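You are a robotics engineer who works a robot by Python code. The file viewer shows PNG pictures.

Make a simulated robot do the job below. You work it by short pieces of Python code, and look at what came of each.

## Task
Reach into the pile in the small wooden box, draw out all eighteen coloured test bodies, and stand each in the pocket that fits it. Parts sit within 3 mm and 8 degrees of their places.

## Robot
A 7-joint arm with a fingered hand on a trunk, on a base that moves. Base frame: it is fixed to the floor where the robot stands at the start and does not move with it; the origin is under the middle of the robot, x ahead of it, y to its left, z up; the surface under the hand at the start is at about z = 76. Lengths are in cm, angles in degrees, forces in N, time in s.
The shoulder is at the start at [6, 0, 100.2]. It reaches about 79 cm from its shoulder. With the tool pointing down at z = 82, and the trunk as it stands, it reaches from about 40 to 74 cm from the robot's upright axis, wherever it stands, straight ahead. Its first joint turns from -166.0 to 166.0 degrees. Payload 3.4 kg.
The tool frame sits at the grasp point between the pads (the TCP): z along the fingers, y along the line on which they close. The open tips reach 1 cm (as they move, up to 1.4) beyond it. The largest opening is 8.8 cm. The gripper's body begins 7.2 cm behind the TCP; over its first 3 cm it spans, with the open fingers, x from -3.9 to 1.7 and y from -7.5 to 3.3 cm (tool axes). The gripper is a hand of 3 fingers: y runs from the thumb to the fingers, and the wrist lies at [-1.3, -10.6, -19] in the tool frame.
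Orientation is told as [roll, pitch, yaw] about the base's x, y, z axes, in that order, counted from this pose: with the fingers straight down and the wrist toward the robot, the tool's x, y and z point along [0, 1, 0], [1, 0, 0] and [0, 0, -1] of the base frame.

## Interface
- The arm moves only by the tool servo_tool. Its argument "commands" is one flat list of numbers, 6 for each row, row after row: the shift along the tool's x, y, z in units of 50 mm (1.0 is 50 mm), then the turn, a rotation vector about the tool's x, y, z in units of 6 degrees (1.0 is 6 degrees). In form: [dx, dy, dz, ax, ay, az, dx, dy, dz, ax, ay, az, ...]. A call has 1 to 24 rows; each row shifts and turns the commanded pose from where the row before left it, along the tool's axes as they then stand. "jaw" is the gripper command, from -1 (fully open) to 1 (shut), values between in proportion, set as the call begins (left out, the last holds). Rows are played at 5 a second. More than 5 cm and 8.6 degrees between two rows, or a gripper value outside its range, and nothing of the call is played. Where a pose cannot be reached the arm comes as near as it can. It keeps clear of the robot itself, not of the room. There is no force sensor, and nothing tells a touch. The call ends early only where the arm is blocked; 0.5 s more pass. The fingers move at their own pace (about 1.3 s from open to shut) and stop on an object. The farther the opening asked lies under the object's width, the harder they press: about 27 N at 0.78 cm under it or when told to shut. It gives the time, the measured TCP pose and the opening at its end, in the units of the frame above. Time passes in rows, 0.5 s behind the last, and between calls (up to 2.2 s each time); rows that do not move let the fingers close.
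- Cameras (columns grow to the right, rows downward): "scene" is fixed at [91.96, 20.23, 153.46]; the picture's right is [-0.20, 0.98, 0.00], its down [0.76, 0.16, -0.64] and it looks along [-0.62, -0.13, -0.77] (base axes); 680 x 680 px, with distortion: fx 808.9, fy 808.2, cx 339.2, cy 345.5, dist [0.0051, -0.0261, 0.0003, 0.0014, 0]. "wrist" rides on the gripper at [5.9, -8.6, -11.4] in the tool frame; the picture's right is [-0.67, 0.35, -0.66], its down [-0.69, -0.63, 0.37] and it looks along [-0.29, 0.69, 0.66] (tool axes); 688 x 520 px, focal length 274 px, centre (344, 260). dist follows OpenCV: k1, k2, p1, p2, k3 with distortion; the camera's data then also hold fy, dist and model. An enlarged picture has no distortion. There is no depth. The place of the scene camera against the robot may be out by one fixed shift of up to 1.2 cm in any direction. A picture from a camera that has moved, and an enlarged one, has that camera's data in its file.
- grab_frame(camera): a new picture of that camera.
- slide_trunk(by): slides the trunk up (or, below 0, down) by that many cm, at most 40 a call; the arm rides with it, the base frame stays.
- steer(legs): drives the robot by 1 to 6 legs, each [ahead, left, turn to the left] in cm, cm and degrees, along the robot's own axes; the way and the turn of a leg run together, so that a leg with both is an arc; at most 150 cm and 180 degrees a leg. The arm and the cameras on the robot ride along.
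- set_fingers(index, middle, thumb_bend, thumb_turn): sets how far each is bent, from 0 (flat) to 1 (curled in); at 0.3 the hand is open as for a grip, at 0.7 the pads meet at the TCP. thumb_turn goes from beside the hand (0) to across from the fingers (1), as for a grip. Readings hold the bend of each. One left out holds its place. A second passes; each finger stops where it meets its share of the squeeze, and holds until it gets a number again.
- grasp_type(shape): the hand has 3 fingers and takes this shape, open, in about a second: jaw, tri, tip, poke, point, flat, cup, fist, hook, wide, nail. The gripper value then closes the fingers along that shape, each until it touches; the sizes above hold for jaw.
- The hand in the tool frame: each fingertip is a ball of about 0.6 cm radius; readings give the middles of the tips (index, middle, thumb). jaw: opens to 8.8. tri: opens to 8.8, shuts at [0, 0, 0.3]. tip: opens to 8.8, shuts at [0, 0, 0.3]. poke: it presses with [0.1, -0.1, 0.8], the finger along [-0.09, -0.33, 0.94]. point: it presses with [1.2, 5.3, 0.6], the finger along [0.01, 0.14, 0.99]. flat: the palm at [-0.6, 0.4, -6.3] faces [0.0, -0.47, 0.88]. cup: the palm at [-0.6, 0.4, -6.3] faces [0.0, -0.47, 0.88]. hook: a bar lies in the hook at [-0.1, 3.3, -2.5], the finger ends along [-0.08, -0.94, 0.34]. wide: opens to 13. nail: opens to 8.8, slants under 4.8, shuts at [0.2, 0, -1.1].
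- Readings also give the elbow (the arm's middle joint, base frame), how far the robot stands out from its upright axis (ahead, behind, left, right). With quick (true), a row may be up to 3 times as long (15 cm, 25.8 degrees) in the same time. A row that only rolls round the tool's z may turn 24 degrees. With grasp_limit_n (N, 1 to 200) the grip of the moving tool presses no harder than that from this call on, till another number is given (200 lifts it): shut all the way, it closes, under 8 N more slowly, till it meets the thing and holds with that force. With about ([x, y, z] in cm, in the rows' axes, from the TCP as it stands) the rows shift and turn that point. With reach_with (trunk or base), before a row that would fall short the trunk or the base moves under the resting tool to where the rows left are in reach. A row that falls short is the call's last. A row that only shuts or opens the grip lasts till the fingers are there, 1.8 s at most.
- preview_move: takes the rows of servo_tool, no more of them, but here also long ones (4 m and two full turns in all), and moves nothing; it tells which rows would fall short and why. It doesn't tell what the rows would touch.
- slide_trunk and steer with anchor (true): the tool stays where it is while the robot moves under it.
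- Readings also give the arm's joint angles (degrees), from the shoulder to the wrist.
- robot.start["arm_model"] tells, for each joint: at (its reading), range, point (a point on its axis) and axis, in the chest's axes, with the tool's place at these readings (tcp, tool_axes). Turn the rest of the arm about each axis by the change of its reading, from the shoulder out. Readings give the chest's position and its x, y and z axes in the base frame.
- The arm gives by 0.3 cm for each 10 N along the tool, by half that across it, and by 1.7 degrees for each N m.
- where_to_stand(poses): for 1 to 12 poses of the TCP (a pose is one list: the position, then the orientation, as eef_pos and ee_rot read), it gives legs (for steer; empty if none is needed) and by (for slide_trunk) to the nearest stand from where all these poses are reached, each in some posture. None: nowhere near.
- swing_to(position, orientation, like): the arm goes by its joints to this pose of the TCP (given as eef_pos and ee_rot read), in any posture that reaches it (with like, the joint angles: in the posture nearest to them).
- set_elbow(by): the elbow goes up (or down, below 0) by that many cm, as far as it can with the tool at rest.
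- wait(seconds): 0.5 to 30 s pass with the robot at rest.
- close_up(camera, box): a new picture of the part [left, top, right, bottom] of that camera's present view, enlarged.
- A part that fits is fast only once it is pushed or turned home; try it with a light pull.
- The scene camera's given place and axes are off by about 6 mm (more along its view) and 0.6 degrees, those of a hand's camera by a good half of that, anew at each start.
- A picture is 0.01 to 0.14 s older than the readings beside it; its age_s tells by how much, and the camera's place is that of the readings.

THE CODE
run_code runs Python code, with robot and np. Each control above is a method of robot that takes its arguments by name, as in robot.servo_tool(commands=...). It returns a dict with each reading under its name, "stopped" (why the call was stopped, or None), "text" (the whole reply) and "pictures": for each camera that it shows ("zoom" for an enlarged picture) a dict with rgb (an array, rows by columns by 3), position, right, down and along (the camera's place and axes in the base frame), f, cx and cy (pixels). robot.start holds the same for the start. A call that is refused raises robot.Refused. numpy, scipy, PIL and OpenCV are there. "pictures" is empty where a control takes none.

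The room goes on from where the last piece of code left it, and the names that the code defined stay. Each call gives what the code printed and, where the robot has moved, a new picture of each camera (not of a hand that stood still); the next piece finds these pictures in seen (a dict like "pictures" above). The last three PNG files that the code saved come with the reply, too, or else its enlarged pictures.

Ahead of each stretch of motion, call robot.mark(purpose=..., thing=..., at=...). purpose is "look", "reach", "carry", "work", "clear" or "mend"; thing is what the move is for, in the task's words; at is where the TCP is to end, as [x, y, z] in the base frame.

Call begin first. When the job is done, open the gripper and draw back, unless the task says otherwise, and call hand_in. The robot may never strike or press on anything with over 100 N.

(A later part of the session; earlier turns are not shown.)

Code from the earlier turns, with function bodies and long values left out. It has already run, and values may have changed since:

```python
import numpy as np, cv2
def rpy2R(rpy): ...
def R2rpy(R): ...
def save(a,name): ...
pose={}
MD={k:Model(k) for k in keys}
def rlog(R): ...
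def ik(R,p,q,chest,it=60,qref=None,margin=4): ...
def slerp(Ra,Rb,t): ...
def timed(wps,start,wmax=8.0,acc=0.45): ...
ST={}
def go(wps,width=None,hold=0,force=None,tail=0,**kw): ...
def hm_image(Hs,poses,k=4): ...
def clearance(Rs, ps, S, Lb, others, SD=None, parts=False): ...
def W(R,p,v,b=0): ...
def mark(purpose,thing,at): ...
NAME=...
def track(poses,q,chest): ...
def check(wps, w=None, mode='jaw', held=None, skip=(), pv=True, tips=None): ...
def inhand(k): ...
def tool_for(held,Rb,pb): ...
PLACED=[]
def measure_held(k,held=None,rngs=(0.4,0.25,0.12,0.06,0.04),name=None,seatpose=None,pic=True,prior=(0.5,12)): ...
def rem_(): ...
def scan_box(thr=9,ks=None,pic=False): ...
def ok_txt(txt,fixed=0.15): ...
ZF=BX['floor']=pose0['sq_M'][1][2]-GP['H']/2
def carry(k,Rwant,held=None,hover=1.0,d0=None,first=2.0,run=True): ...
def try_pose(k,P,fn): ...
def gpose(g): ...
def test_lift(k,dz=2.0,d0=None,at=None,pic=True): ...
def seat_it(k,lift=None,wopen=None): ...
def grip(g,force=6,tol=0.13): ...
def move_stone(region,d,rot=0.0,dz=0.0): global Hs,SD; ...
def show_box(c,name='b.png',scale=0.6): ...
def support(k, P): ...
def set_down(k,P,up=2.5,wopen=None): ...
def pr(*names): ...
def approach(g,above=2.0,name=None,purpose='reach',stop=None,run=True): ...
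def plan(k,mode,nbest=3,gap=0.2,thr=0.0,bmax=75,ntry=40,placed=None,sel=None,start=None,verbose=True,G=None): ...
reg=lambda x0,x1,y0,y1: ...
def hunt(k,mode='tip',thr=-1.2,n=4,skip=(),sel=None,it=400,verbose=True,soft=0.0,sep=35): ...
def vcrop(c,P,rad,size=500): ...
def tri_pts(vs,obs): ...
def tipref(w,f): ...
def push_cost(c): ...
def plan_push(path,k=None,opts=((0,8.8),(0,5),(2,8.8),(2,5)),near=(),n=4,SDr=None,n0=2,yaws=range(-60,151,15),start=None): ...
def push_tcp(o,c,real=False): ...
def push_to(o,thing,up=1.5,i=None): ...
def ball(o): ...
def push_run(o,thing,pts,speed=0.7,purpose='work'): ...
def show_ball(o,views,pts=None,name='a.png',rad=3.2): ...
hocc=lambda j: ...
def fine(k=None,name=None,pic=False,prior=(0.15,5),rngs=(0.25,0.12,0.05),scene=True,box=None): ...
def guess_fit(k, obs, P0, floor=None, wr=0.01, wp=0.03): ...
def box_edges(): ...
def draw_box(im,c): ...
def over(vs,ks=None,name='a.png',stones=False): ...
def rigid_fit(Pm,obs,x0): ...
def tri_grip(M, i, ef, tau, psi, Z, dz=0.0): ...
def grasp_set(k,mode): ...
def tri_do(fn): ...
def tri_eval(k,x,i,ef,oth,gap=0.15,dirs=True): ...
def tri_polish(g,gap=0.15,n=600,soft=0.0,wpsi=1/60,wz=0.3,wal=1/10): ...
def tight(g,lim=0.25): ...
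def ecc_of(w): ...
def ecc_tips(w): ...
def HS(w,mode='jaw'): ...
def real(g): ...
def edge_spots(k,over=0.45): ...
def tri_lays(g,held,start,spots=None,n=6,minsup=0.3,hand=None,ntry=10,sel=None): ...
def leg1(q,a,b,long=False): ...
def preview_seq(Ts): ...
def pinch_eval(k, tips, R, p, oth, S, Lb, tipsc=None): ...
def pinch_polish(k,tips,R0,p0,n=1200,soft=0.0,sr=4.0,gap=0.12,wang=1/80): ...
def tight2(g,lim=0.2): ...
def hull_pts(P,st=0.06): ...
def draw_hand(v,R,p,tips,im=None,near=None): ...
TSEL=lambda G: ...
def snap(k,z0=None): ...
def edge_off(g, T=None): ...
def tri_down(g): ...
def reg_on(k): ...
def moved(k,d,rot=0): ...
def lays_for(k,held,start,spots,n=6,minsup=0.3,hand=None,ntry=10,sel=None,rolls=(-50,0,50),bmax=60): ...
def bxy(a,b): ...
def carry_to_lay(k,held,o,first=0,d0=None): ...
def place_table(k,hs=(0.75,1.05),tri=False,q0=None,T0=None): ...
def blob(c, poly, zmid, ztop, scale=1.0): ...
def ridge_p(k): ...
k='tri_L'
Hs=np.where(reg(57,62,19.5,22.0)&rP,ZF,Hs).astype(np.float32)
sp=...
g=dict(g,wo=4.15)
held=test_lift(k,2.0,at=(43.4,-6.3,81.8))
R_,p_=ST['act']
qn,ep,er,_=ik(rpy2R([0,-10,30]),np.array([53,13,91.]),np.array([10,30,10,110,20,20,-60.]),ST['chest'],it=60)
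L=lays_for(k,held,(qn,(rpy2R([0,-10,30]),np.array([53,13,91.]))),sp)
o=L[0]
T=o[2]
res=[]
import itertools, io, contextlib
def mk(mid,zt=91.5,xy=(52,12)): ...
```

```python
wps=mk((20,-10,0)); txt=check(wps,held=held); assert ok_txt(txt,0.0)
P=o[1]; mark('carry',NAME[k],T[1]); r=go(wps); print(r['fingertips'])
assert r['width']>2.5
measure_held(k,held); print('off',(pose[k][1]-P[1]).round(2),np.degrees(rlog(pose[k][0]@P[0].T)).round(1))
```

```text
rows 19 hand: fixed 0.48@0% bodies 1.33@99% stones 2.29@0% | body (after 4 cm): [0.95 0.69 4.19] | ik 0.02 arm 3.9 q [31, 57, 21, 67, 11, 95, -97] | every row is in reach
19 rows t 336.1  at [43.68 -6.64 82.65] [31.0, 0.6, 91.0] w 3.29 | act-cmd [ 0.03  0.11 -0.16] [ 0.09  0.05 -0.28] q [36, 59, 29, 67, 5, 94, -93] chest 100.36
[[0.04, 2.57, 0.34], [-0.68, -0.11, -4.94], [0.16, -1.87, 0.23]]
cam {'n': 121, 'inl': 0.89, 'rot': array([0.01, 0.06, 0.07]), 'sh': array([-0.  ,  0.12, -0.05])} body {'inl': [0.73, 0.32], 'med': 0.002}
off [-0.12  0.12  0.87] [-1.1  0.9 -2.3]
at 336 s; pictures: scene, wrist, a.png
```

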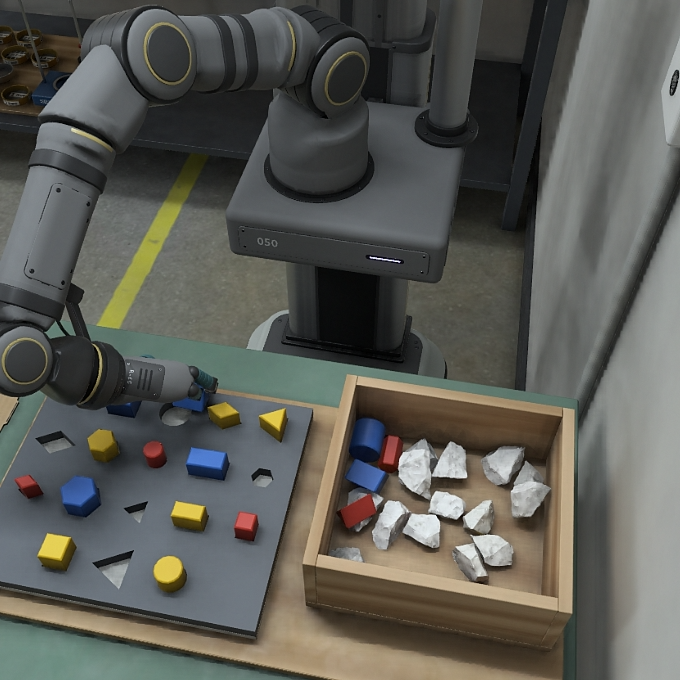

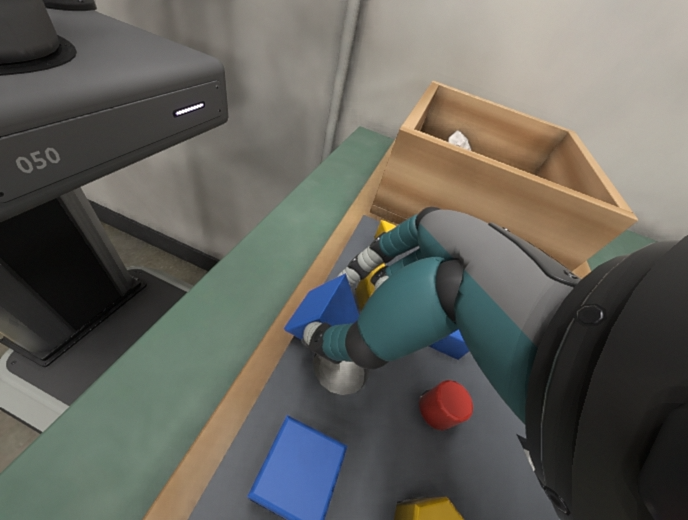

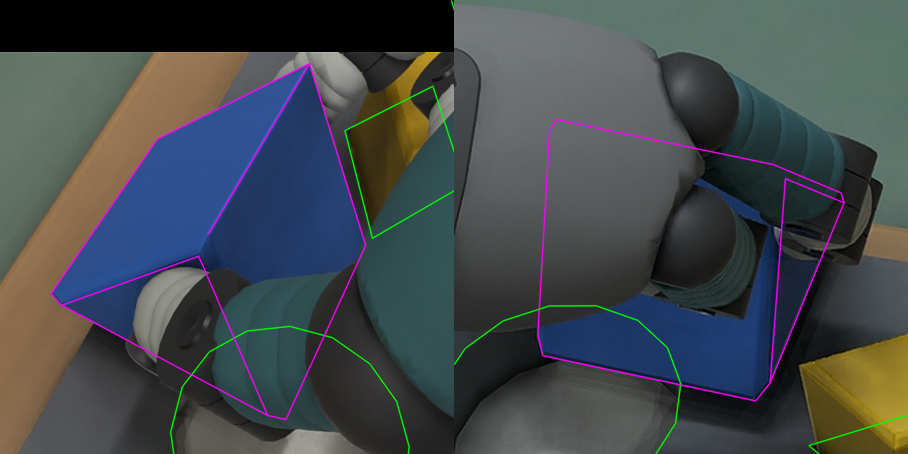

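```python
Rt_,pt_=tool_for(inhand(k),*P); placed={j:pose[j] for j in PLACED}
print(clearance(Rt_[None],pt_[None],*HS(4.5,'tip'),placed,None,parts=True)[0].round(2), support(k,P))
set_down(k,P,up=2.2,wopen=4.4)
c=fine(k,prior=(0.3,8),pic=True); snap(k)
G=tri_do(lambda:plan(k,'tip',gap=0.2,thr=0.12,bmax=60,sel=lambda G:(np.abs(G['tau'])<1)&(G['mg']>0.7)))
```

```text
[1.63 0.72 9.  ] 1.135606528147214
2 rows t 336.9  at [43.79 -6.8  81.86] [29.9, -0.4, 93.4] w 3.29 | act-cmd [ 0.02  0.08 -0.06] [-0.02 -0.22 -0.2 ] q [36, 61, 29, 66, 4, 94, -96] chest 100.36
rows 2 hand: fixed 1.70@0% bodies 0.80@0% stones 9.00@0% | ik 0.02 arm 3.9 q [36, 58, 30, 66, 4, 96, -95]
4 rows t 339.0  at [43.67 -6.66 84.02] [29.8, -0.4, 93.4] w 4.37 | act-cmd [-0.1   0.22 -0.09] [ 0.03 -0.24 -0.15] q [36, 58, 30, 66, 4, 96, -95] chest 100.35
cam {'n': 133, 'inl': 0.98, 'rot': array([-0.07, -0.05,  0.05]), 'sh': array([ 0.14,  0.  , -0.12])}
tri_L moved [-0.01 -0.03  0.04] [-0.4  0.2  0.4] {'inl': [0.72, 0.47], 'med': 0.0047}
snap [ 0.    0.   -0.04] 0.4
tri_L tip cost -0.38 cl 0.48 al 0 cv 0 mg 1.05/1.93 beta -33 h 1.20 w 3.34 lift 0.5 pick [ 58 -30   0] place [-33  -1  91]
      [  81.   65.   35.  113.   65.   60. -115.] [  41.   65.   36.   62.   20.   51. -140.]
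tri_L tip cost -0.34 cl 0.47 al 0 cv 0 mg 1.05/1.93 beta -38 h 1.20 w 3.34 lift 0.1 pick [ 52  30 180] place [-38  -1  31]
      [   8.   46.   28.  100.  -51.   81. -104.] [ -7.  44. -14.  95. -20. -11. -21.]
tri_L tip cost 0.03 cl 0.48 al 0 cv 0 mg 1.05/1.93 beta -33 h 1.20 w 3.34 lift 0.1 pick [ 58 -30   0] place [-33  -1 -29]
      [  81.   65.   35.  113.   65.   60. -115.] [ -15.   61.  -16.   61.  136.  -51. -126.]
at 339 s; pictures: scene, wrist, a.png
```

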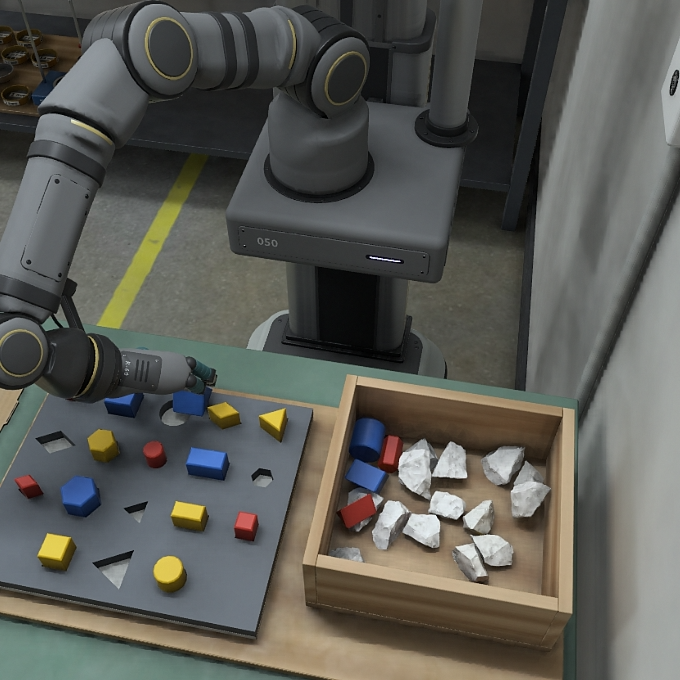

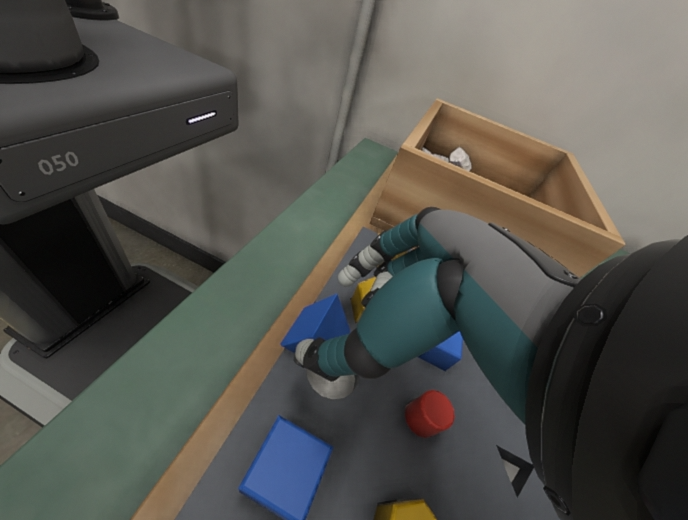

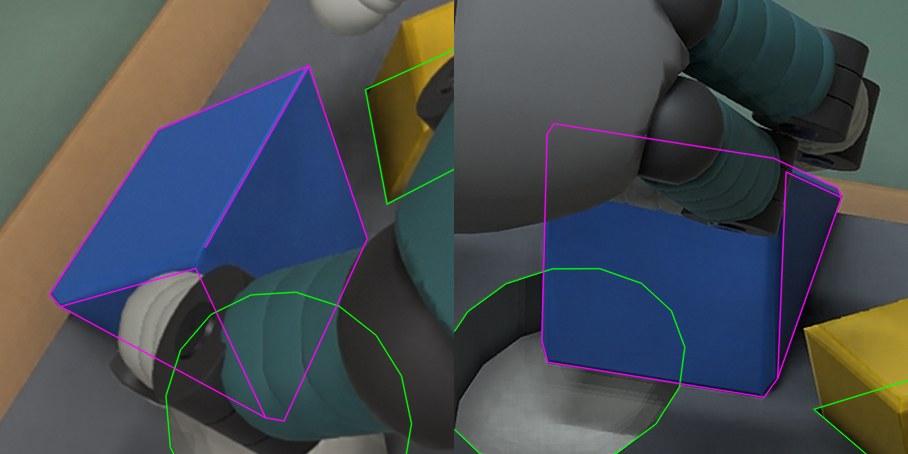

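```python
cbox=scan_box()
pr('tri_down','reg_on','edge_off','carry','seat_it')
g=G[0]; wps=approach(g,run=False); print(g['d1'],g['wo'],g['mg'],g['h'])
```

```text
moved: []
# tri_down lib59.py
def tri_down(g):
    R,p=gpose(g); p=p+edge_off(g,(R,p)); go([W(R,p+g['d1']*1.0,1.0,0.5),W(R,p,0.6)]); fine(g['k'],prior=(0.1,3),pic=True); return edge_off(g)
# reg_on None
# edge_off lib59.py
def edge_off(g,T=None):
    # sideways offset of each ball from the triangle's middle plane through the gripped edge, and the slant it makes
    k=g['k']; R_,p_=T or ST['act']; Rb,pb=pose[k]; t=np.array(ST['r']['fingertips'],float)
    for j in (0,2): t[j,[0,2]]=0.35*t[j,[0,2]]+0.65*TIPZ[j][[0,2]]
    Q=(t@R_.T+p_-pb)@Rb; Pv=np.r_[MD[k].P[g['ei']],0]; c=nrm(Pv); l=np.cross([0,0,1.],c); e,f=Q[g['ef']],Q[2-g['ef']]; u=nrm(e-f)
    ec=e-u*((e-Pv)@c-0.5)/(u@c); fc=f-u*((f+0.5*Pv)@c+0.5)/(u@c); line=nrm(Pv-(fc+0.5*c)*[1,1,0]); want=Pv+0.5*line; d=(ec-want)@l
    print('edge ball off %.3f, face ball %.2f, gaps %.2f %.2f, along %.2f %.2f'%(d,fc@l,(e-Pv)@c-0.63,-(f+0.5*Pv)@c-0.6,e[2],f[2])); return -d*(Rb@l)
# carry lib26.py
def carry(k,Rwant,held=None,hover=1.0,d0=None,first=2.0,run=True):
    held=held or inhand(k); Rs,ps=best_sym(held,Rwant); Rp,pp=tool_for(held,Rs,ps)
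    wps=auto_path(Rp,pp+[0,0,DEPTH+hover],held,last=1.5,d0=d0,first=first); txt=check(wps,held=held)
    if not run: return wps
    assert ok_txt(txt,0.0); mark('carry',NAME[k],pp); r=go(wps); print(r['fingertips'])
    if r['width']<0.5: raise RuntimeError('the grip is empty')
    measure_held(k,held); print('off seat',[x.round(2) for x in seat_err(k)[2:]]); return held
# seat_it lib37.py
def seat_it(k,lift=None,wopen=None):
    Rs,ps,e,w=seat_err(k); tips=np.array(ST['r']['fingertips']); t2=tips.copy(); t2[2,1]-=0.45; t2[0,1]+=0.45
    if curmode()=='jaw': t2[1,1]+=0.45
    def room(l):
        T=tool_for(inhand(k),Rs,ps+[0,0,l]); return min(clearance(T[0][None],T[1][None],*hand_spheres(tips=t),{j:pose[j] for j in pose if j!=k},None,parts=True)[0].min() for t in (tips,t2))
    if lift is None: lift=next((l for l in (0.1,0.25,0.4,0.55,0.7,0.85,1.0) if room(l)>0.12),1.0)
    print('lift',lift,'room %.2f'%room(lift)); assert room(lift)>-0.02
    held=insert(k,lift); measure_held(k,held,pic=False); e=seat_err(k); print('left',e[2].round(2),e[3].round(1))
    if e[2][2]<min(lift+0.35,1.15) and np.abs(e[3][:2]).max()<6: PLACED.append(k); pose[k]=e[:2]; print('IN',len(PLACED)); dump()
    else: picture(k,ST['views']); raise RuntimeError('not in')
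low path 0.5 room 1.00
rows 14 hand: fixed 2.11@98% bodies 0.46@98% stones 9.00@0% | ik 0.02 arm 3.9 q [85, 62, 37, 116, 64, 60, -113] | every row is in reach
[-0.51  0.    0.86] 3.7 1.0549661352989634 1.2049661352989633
at 339 s; pictures: scene, wrist
```

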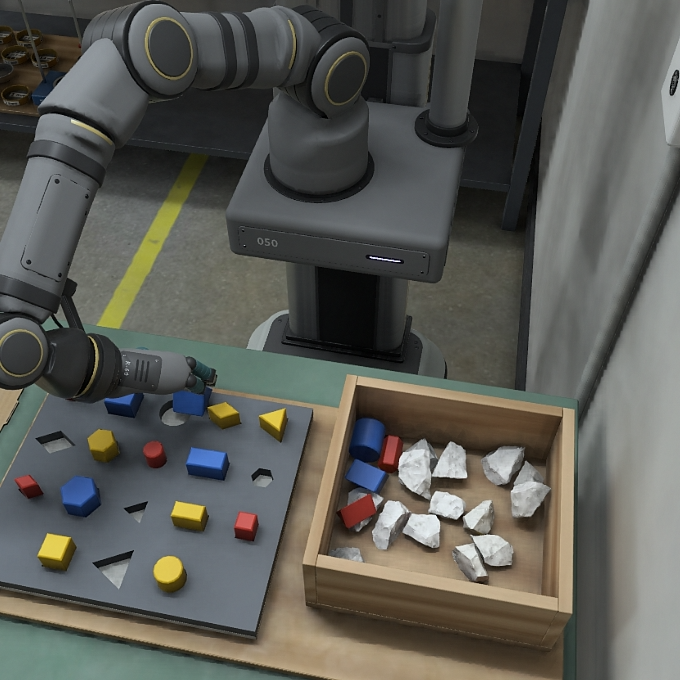

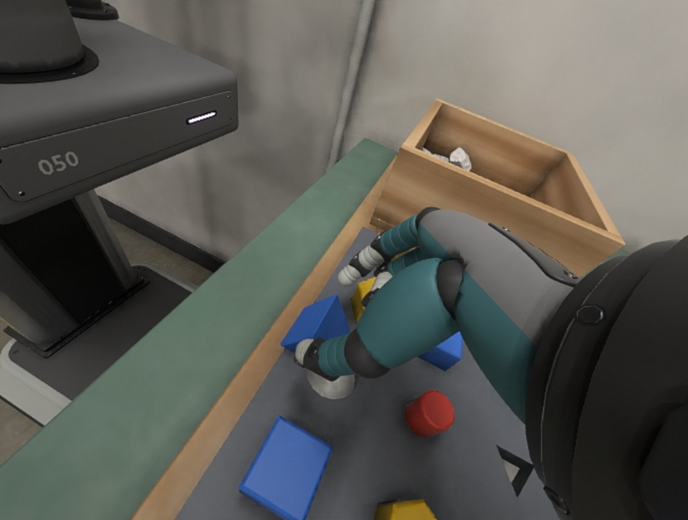

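```python
approach(g); c=fine(k,prior=(0.15,4),pic=True); snap(k); print(ST['r']['fingertips']); reg_on(k); print(edge_off(g,gpose(g)))
```

```text
low path 0.5 room 1.00
rows 14 hand: fixed 2.11@98% bodies 0.46@98% stones 9.00@0% | ik 0.02 arm 3.9 q [85, 62, 37, 116, 64, 60, -113] | every row is in reach
14 rows t 342.8  at [41.74 -7.02 82.09] [58.1, -30.0, -0.2] w 3.73 | act-cmd [-0.03  0.31 -0.08] [-0.08  0.13 -0.27] q [85, 62, 38, 117, 64, 58, -113] chest 100.36
cam {'n': 213, 'inl': 0.86, 'rot': array([-0.14, -0.02, -0.27]), 'sh': array([-0.05, -0.07, -0.15])}
tri_L moved [-0.02 -0.01  0.02] [-0.2 -0.1 -0.7] {'inl': [0.19, 0.68], 'med': 0.0049}
snap [ 0.    0.   -0.02] 0.2
[[0.01, 2.59, 0.29], [-0.69, -0.32, -3.82], [-0.02, -2.47, 0.14]]
hand moved by [ 0.08 -0.04 -0.03] {'inl': [0.48], 'med': 0.0042}
edge ball off 0.002, face ball 0.01, gaps 0.15 0.34, along 0.59 0.57
[-0. -0.  0.]
at 343 s; pictures: scene, wrist, a.png
```

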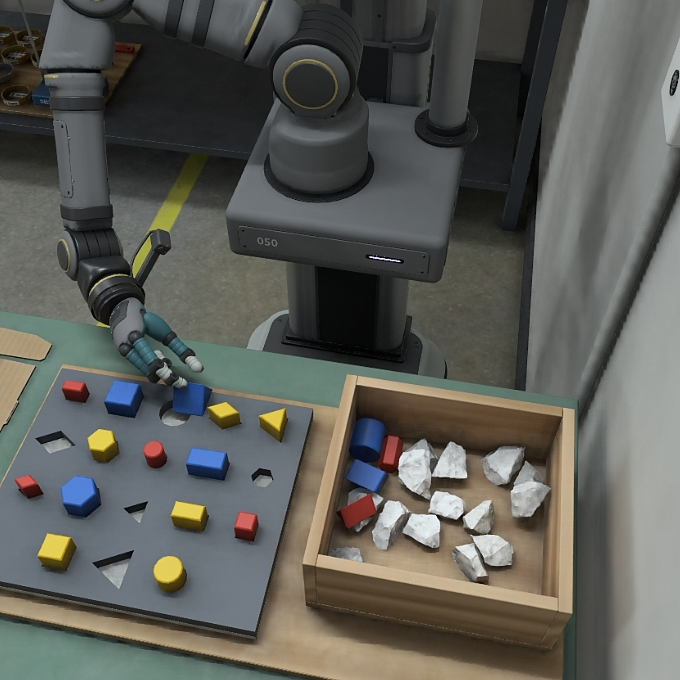

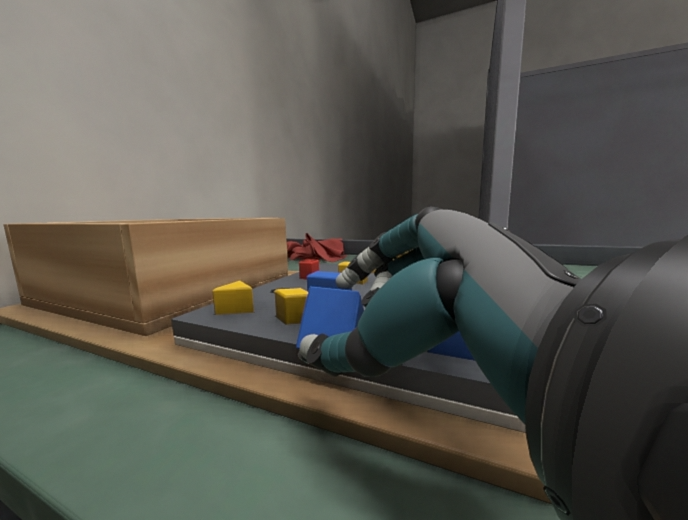

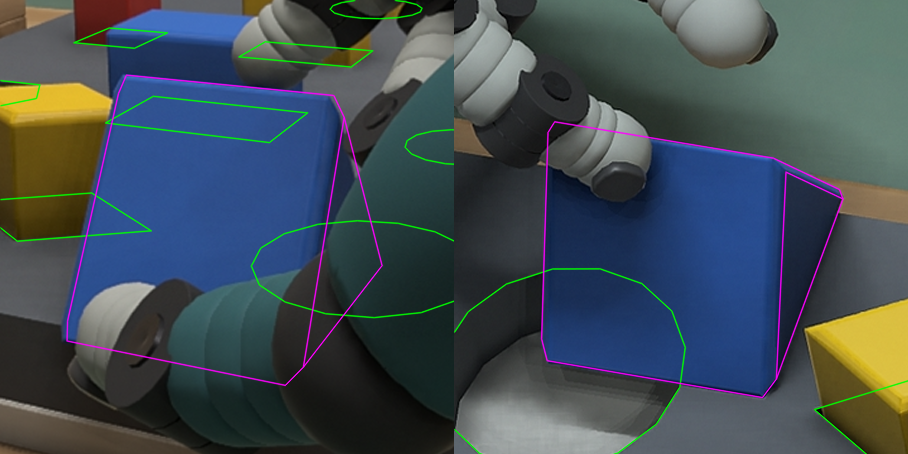

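```python
tri_down(g); snap(k); reg_on(k); d=edge_off(g); print(d.round(2))
```

```text
edge ball off 0.002, face ball 0.01, gaps 0.15 0.34, along 0.59 0.57
3 rows t 344.0  at [42.74 -7.   80.38] [58.1, -30.5, -0.7] w 3.73 | act-cmd [-0.05  0.31 -0.12] [ 0.05  0.06 -0.39] q [83, 66, 37, 113, 64, 58, -115] chest 100.36
cam {'n': 241, 'inl': 0.93, 'rot': array([-0.04,  0.05, -0.3 ]), 'sh': array([-0.1 , -0.1 , -0.09])}
tri_L moved [0.01 0.01 0.02] [-0.3  0.1  0.1] {'inl': [0.48, 0.69], 'med': 0.0082}
edge ball off -0.117, face ball -0.10, gaps 0.27 0.22, along 0.55 0.58
snap [ 0.    0.   -0.02] 0.3
hand moved by [ 0.1  -0.02 -0.03] {'inl': [0.87], 'med': 0.0042}
edge ball off -0.060, face ball -0.05, gaps 0.18 0.31, along 0.57 0.59
[ 0.03  0.   -0.05]
at 344 s; pictures: scene, wrist, a.png
```

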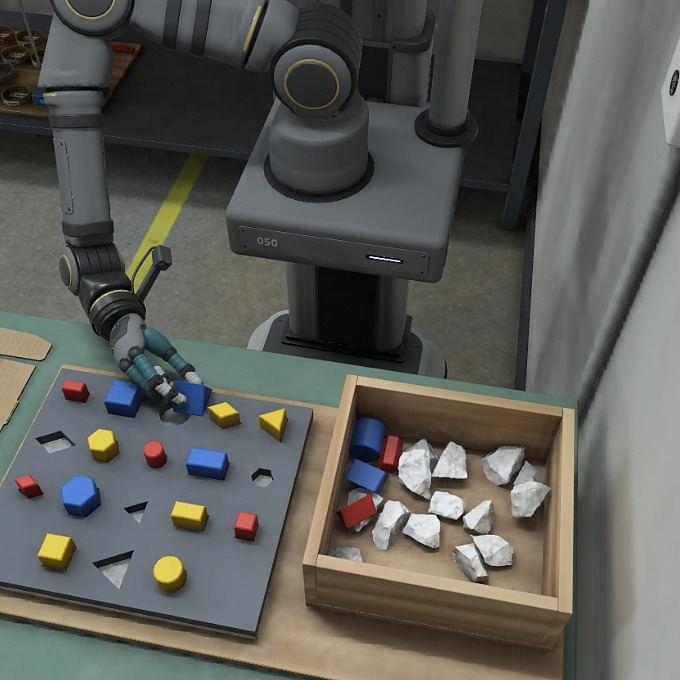

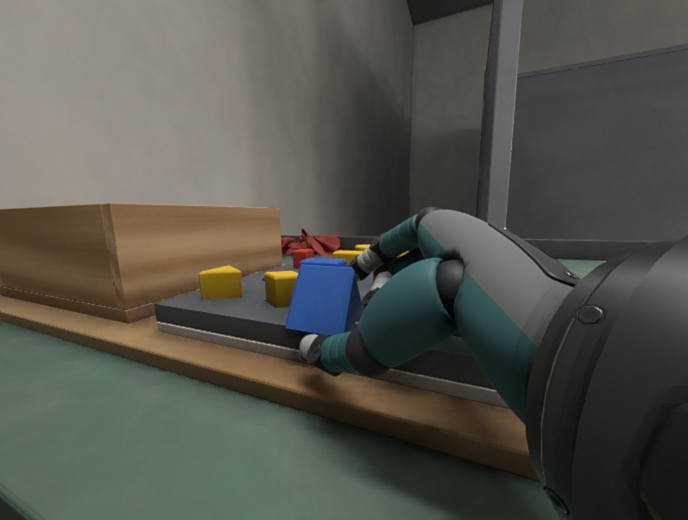

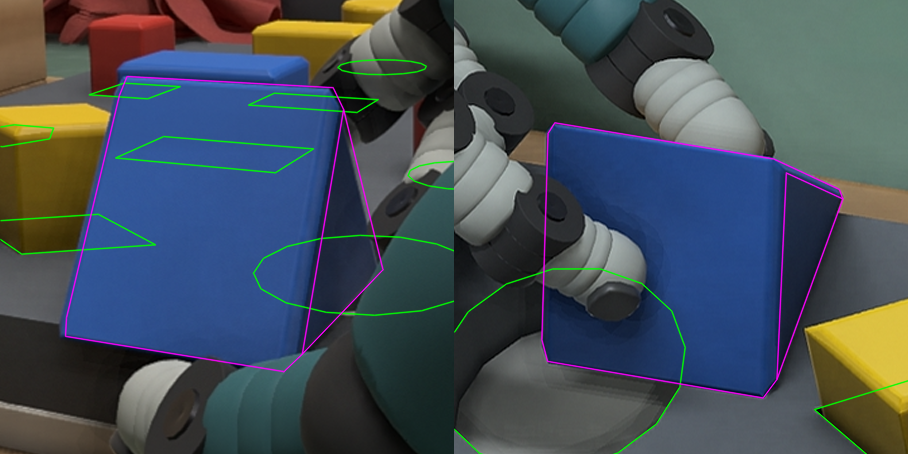

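```python
r=go([],hold=1,width=0.0,force=5); print(r['fingertips'])
held=test_lift(k,1.2)
```

```text
1 rows t 345.2  at [42.75 -6.98 80.4 ] [58.1, -30.5, -0.7] w 2.94 | act-cmd [-0.04  0.32 -0.1 ] [ 0.04  0.05 -0.38] q [83, 66, 37, 113, 64, 58, -115] chest 100.36
[[-0.03, 2.14, 0.27], [-0.71, -0.34, -4.4], [0.04, -2.12, 0.27]]
cam {'n': 236, 'inl': 0.93, 'rot': array([-0.07,  0.04, -0.32]), 'sh': array([-0.07, -0.08, -0.09])}
tri_L moved [0.06 0.08 0.03] [ 0.2 -0.8 -0.5] {'inl': [0.56, 0.4], 'med': 0.0112}
2 rows t 346.1  at [42.75 -7.1  81.36] [58.2, -30.5, -0.7] w 3.11 | act-cmd [-0.05  0.21 -0.34] [-0.13  0.03 -0.4 ] q [84, 64, 38, 115, 64, 58, -114] chest 100.35
[[-0.03, 2.14, 0.27], [-0.69, -0.21, -4.64], [0.03, -2.06, 0.19]]
cam {'n': 172, 'inl': 0.96, 'rot': array([ 0.04,  0.02, -0.36]), 'sh': array([-0.12,  0.03,  0.02])}
tri_L moved [-0.09 -0.04 -0.02] [-1.3 -0.1 -0.6] {'inl': [0.38, 0.86], 'med': 0.0041}
slip [-0.08  0.   -0.04] [ 0.4 -1.2 -0.4]
at 346 s; pictures: scene, wrist, a.png
```

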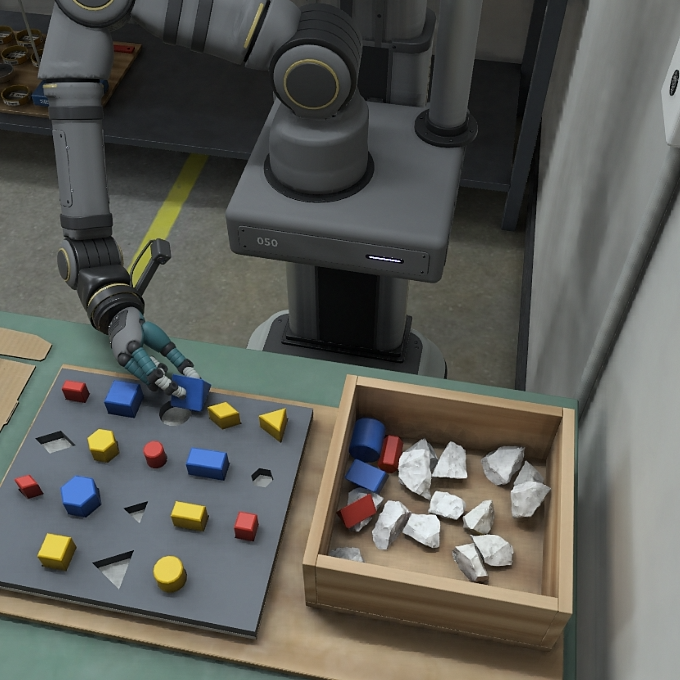

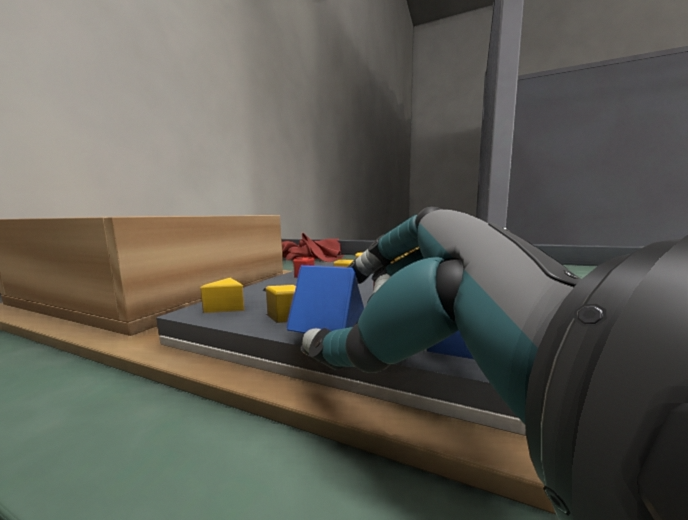

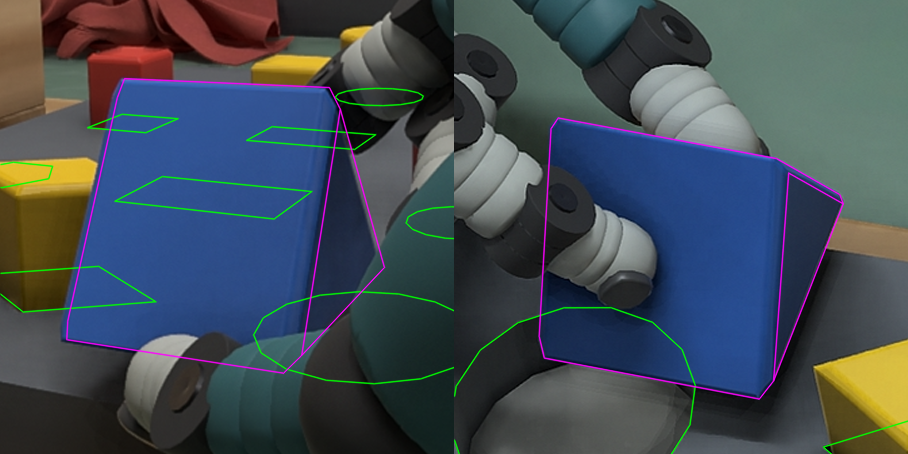

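```python
held=carry(k,g['Rp'],held,first=1.5)
```

```text
path height 88 room 2.24
rows 16 hand: fixed 0.76@0% bodies 1.55@98% stones 9.00@0% | body (after 4 cm): [1.27 2.3  9.  ] | ik 0.01 arm 3.9 q [41, 64, 38, 60, 18, 55, -135] | every row is in reach
16 rows t 350.0  at [63.87 -8.12 83.15] [-31.3, -1.4, 90.8] w 3.01 | act-cmd [ 0.08  0.25 -0.04] [-0.19  0.19 -0.25] q [41, 63, 37, 61, 19, 54, -136] chest 100.36
[[0.04, 2.2, 0.39], [-0.69, -0.28, -4.55], [0.03, -2.06, 0.19]]
cam {'n': 374, 'inl': 0.78, 'rot': array([ 0.27,  0.06, -0.22]), 'sh': array([-0.12, -0.03, -0.08])} body {'inl': [0.78, 0.62], 'med': 0.0049}
off seat [array([ 0.09, -0.07,  2.55]), array([-1.09,  0.98,  0.25])]
at 350 s; pictures: scene, wrist, a.png
```

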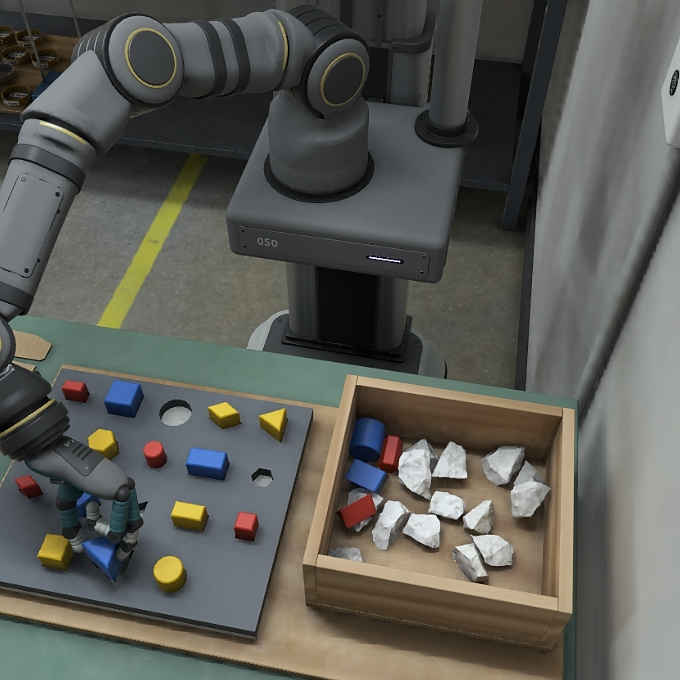

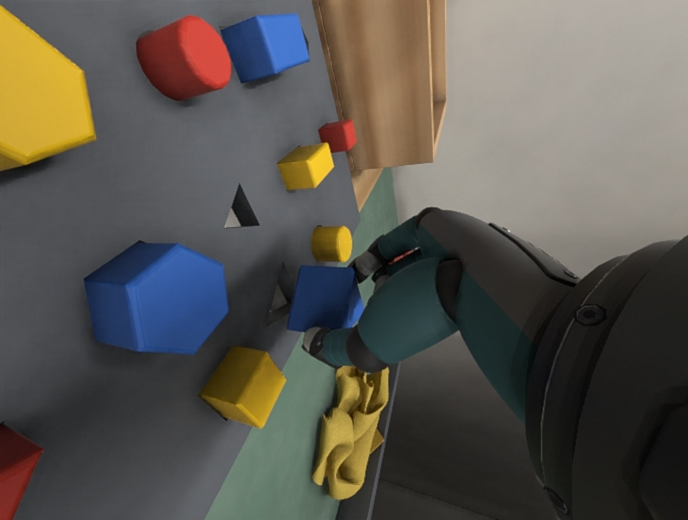

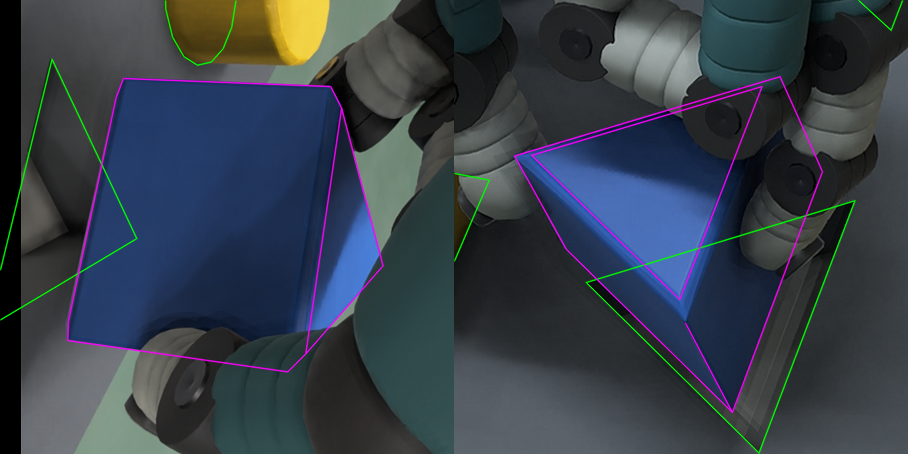

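```python
seat_it(k)
```

```text
lift 0.4 room 0.16
error before [ 0.09 -0.07  2.55] [-1.1  1.   0.2]
4 rows t 351.3  at [63.85 -8.24 80.88] [-32.3, -2.3, 91.0] w 2.99 | act-cmd [ 0.17  0.07 -0.15] [-0.14  0.32 -0.02] q [42, 66, 38, 61, 19, 52, -139] chest 100.36
cam {'n': 363, 'inl': 0.73, 'rot': array([ 0.03, -0.01, -0.04]), 'sh': array([-0.16,  0.14, -0.09])} body {'inl': [0.44, 0.2], 'med': 0.0044}
left [ 0.04 -0.04  0.29] [-0.2  0.5 -0.7]
IN 14
at 351 s; pictures: scene, wrist
```

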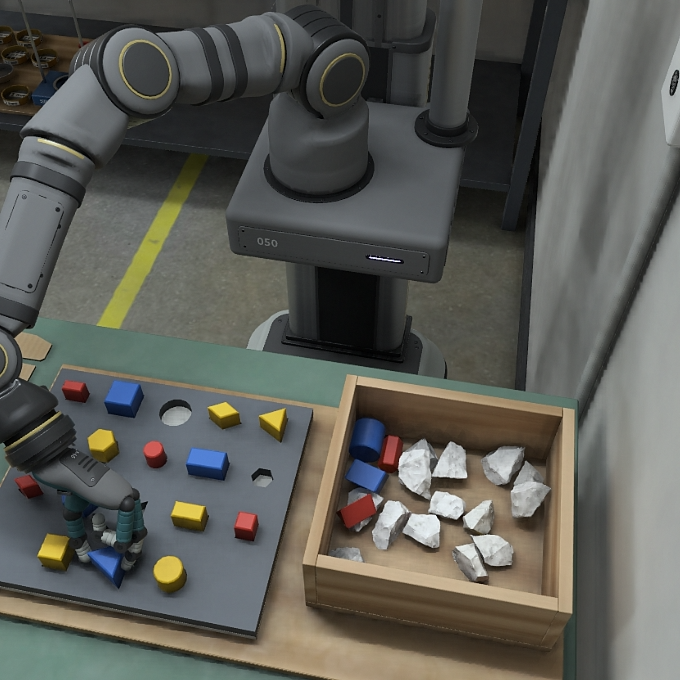

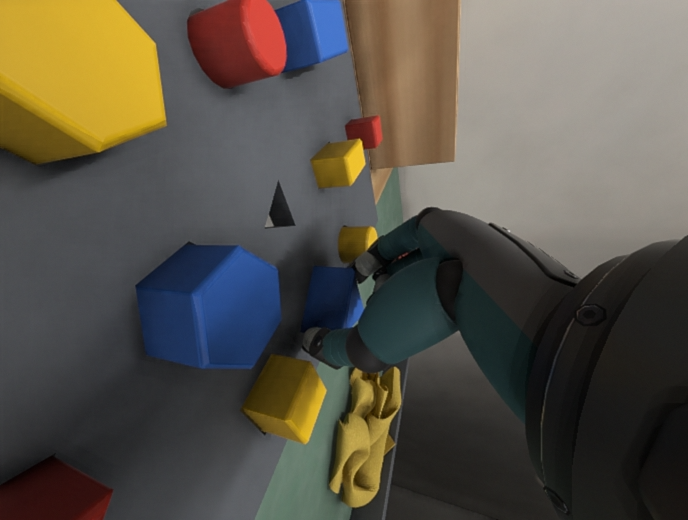

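```python
cs=scan_box(); show_box(cs,'b.png',0.75)
save(vcrop(cs,np.array([50,16,79.5]),8,1100)['rgb'],'c.png')
save(hm_image(Hs,{j:pose[j] for j in rem_()}),'a.png')
for j in rem_(): print(j,MD[j].P.round(2).tolist()[:6],pose[j][1].round(2))
```

```text
moved: []
tri_S [[0.0, -1.34], [1.16, 0.67], [-1.16, 0.67]] [53.57 14.47 80.49]
rh_L [[1.4, 0.0], [0.0, 2.23], [-1.4, 0.0], [0.0, -2.23]] [49.08 14.79 79.49]
cyl_L [[1.74, 0.0], [1.61, 0.67], [1.23, 1.23], [0.67, 1.61], [0.0, 1.74], [-0.67, 1.61]] [45.02 14.03 80.03]
hex_S [[0.98, 0.57], [0.0, 1.14], [-0.98, 0.57], [-0.98, -0.57], [-0.0, -1.14], [0.98, -0.57]] [45.84 16.72 79.35]
at 351 s; pictures: b.png, c.png, a.png
```

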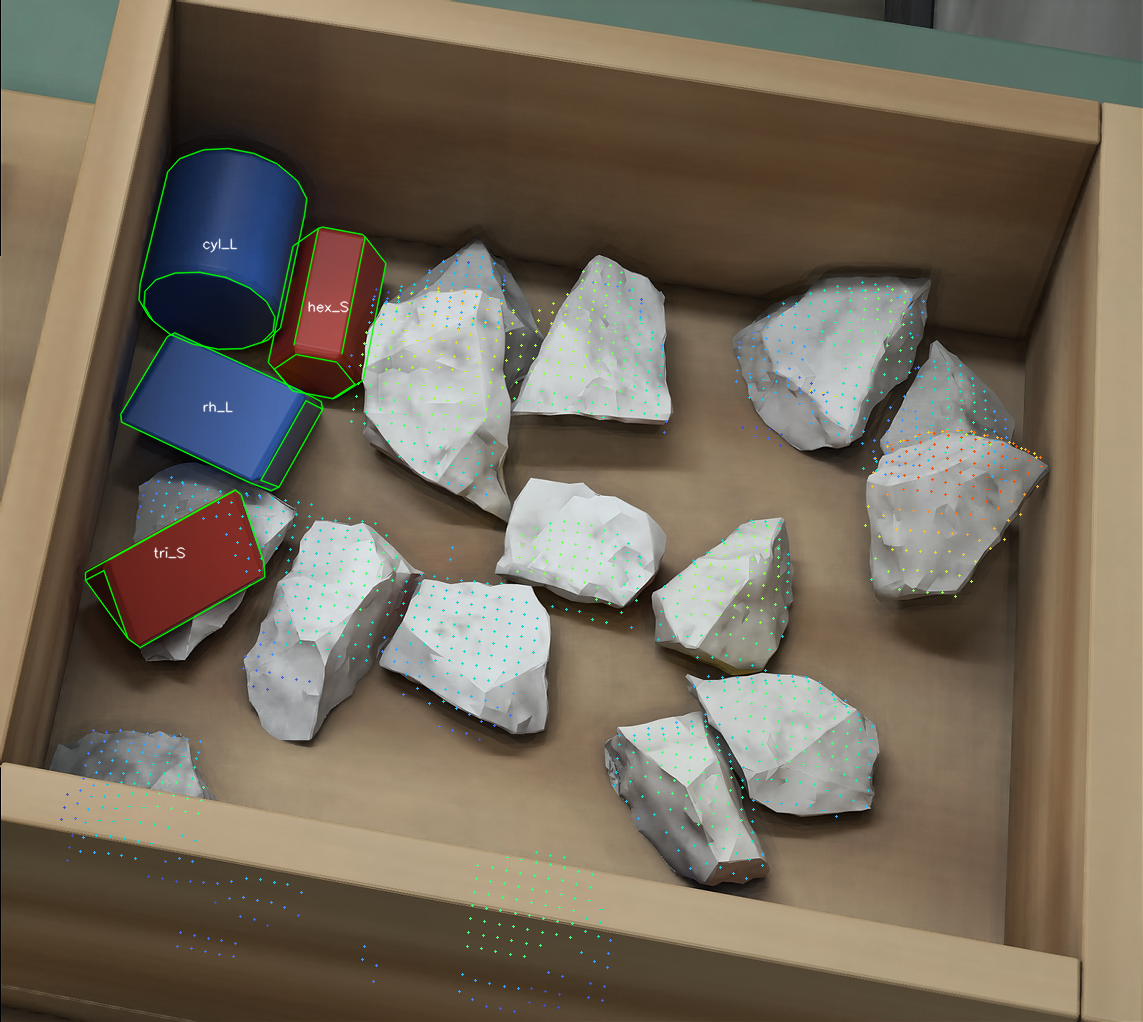

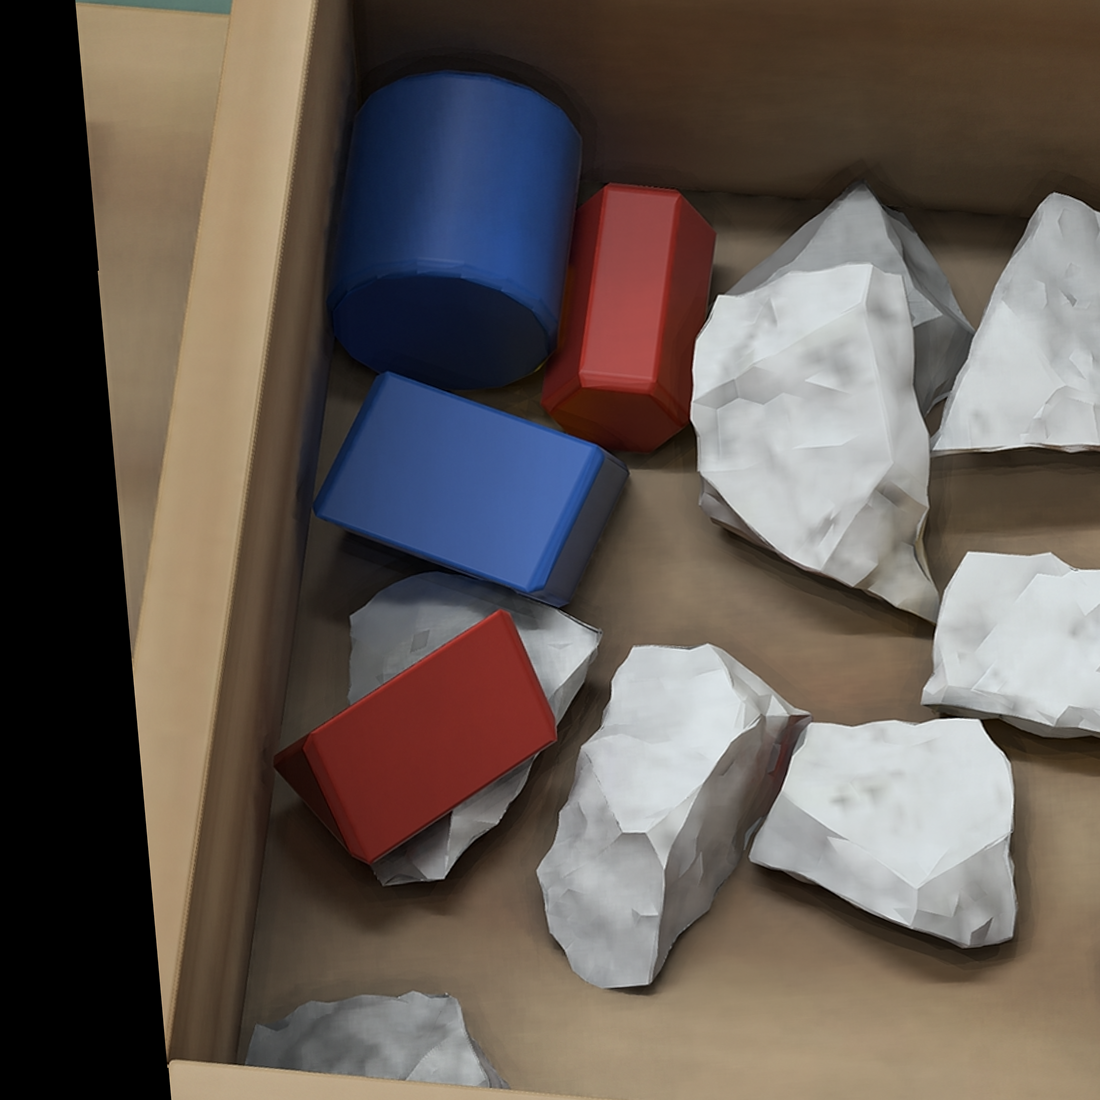

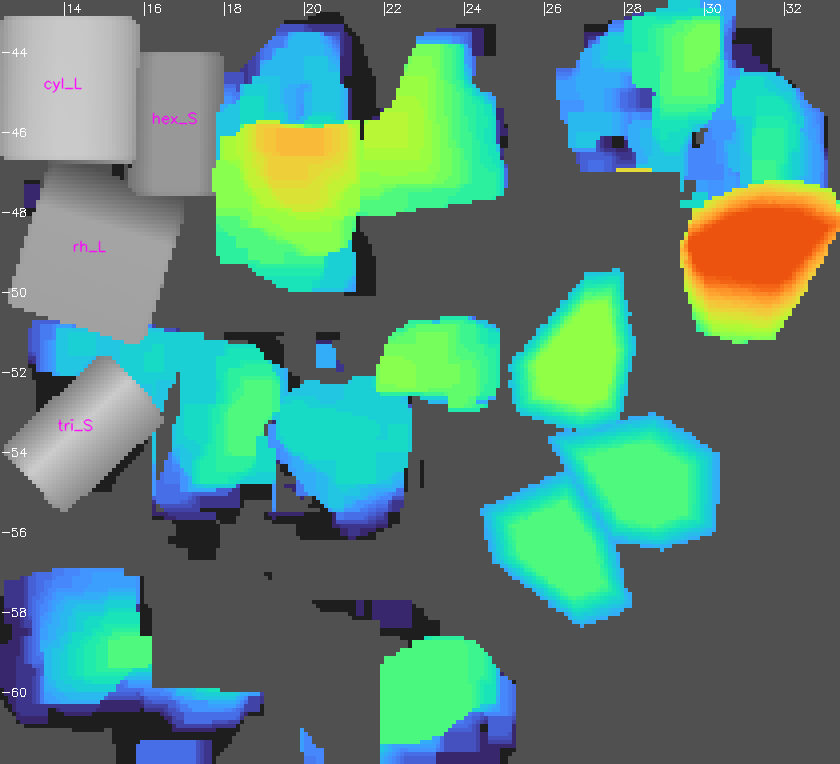

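```python
Hs=np.where(reg(57,62,16.5,21.7)&reg(57,59.6,16.5,21.7),ZF,Hs).astype(np.float32)
rJ=reg(50.3,53.1,21.6,25.0)&~reg(52.0,58,19,22.7); move_stone(rJ,(-0.6,-0.2))
print(ST['r']['width'])
for j in rem_():
    O=hunt(j,n=5,it=500)
    if j=='tri_S': OT=O
```

```text
2.99
tri_S pc 3.95 [ 0.01 -0.01 -0.2 ] al 10 mg 0.16 beta 999 [-32.  -0. -38.] [53.8 14.9 80.5]
rh_L pc 4.38 [ 0.22 -0.82 -0.24] al 14 mg 0.21 beta 70 [-29.  17. -16.] [49.  14.  80.5]
rh_L pc 6.23 [ 0.6  -0.99 -0.66] al 14 mg 0.21 beta 30 [-44.  18. -13.] [49.9 16.  80.4]
rh_L pc 17.26 [-0.65 -0.12  0.04] al 14 mg 0.22 beta 999 [-26.   5.  65.] [49.2 15.4 80.3]
cyl_L pc 12.30 [-0.12 -0.34 -0.2 ] al 21 mg 0.24 beta -80 [10. 44. 92.] [43.8 14.8 80.8]
cyl_L pc 17.14 [-0.82  0.06  0.88] al 13 mg 0.63 beta -70 [  9. -12.  89.] [46.  13.8 80.8]
cyl_L pc 17.21 [-0.8   0.09  0.82] al 13 mg 0.22 beta 70 [-24. -12.  91.] [46.3 13.8 80.8]
cyl_L pc 23.00 [-1.17  0.64  2.33] al 5 mg 0.44 beta 60 [-26.  34. -85.] [44.1 13.9 80.3]
cyl_L pc 24.87 [-1.11 -0.46  0.84] al 12 mg 0.44 beta 35 [-58.  -3.  90.] [43.6 14.  79.7]
hex_S pc 15.10 [-0.12 -0.98 -0.95] al 6 mg 0.06 beta 85 [-3. 28. 85.] [44.8 17.1 80. ]
at 351 s; pictures: none, as the robot has not moved
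```

```python
k2='tri_S'
def quiet(f):
    with contextlib.redirect_stdout(io.StringIO()): return f()
for d,rot in [((0,0.6),0),((0,1.0),0),((-0.4,0.8),0),((0,0.3),20),((0,0.6),20),((0,0.3),35),((0,0.6),35),((-0.3,0.3),35),((0.3,0.9),15)]:
    O=quiet(lambda:try_pose(k2,moved(k2,d,rot),lambda:hunt(k2,n=2,it=350,sel=lambda G:G['beta']>900)))
    for e in O[:1]: print(d,rot,'pc %.2f'%e['pc'],e['parts'].round(2),'al %.0f mg %.2f'%(e['al'],e['mg']),R2rpy(e['R']).round(),e['p'].round(1))
print(pose[k2][0].round(2), (MD[k2].V@pose[k2][0].T+pose[k2][1]).round(2))
```

```text
(0, 0.6) 0 pc -3.05 [0.3  0.47 0.25] al 6 mg 0.28 [-34.   1. -42.] [53.8 15.3 80.8]
(0, 1.0) 0 pc -3.43 [0.33 0.8  0.27] al 2 mg 0.42 [-25.  -1. -45.] [53.7 15.5 80.9]
(-0.4, 0.8) 0 pc -3.35 [0.3  0.49 0.27] al 5 mg 0.40 [-28.   0. -43.] [53.3 15.4 80.8]
(0, 0.3) 20 pc -1.51 [ 0.43 -0.1   0.72] al 3 mg 0.20 [-35.  -0. -27.] [53.5 14.8 81.3]
(0, 0.6) 20 pc -1.49 [ 0.74 -0.09  0.66] al 7 mg 0.21 [-34.   3. -26.] [53.6 15.1 81.1]
(0, 0.3) 35 pc -1.41 [ 0.86 -0.07  0.8 ] al 6 mg 0.19 [-43.   3. -12.] [53.9 14.8 81.2]
(0, 0.6) 35 pc -1.40 [ 1.05 -0.07  0.78] al 6 mg 0.19 [-43.   3. -12.] [53.9 15.1 81.2]
(-0.3, 0.3) 35 pc -1.37 [ 0.87 -0.08  0.85] al 6 mg 0.19 [-43.   3. -12.] [53.6 14.8 81.2]
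(0.3, 0.9) 15 pc -3.31 [0.44 0.25 0.27] al 3 mg 0.36 [ -9.   0. -31.] [53.9 15.5 80.9]
[[ 0.43  0.58  0.69]
 [ 0.39  0.57 -0.72]
 [-0.81  0.58  0.01]] [[51.72 15.2  79.86]
 [53.01 16.43 80.04]
 [52.24 15.72 81.5 ]
 [51.65 14.92 79.69]
 [53.32 16.51 79.91]
 [52.32 15.6  81.8 ]
 [53.93 12.52 79.73]
 [55.6  14.11 79.96]
 [54.6  13.2  81.84]
 [54.2  12.58 79.91]
 [55.5  13.81 80.08]
 [54.73 13.11 81.55]]
at 351 s; pictures: none, as the robot has not moved
```

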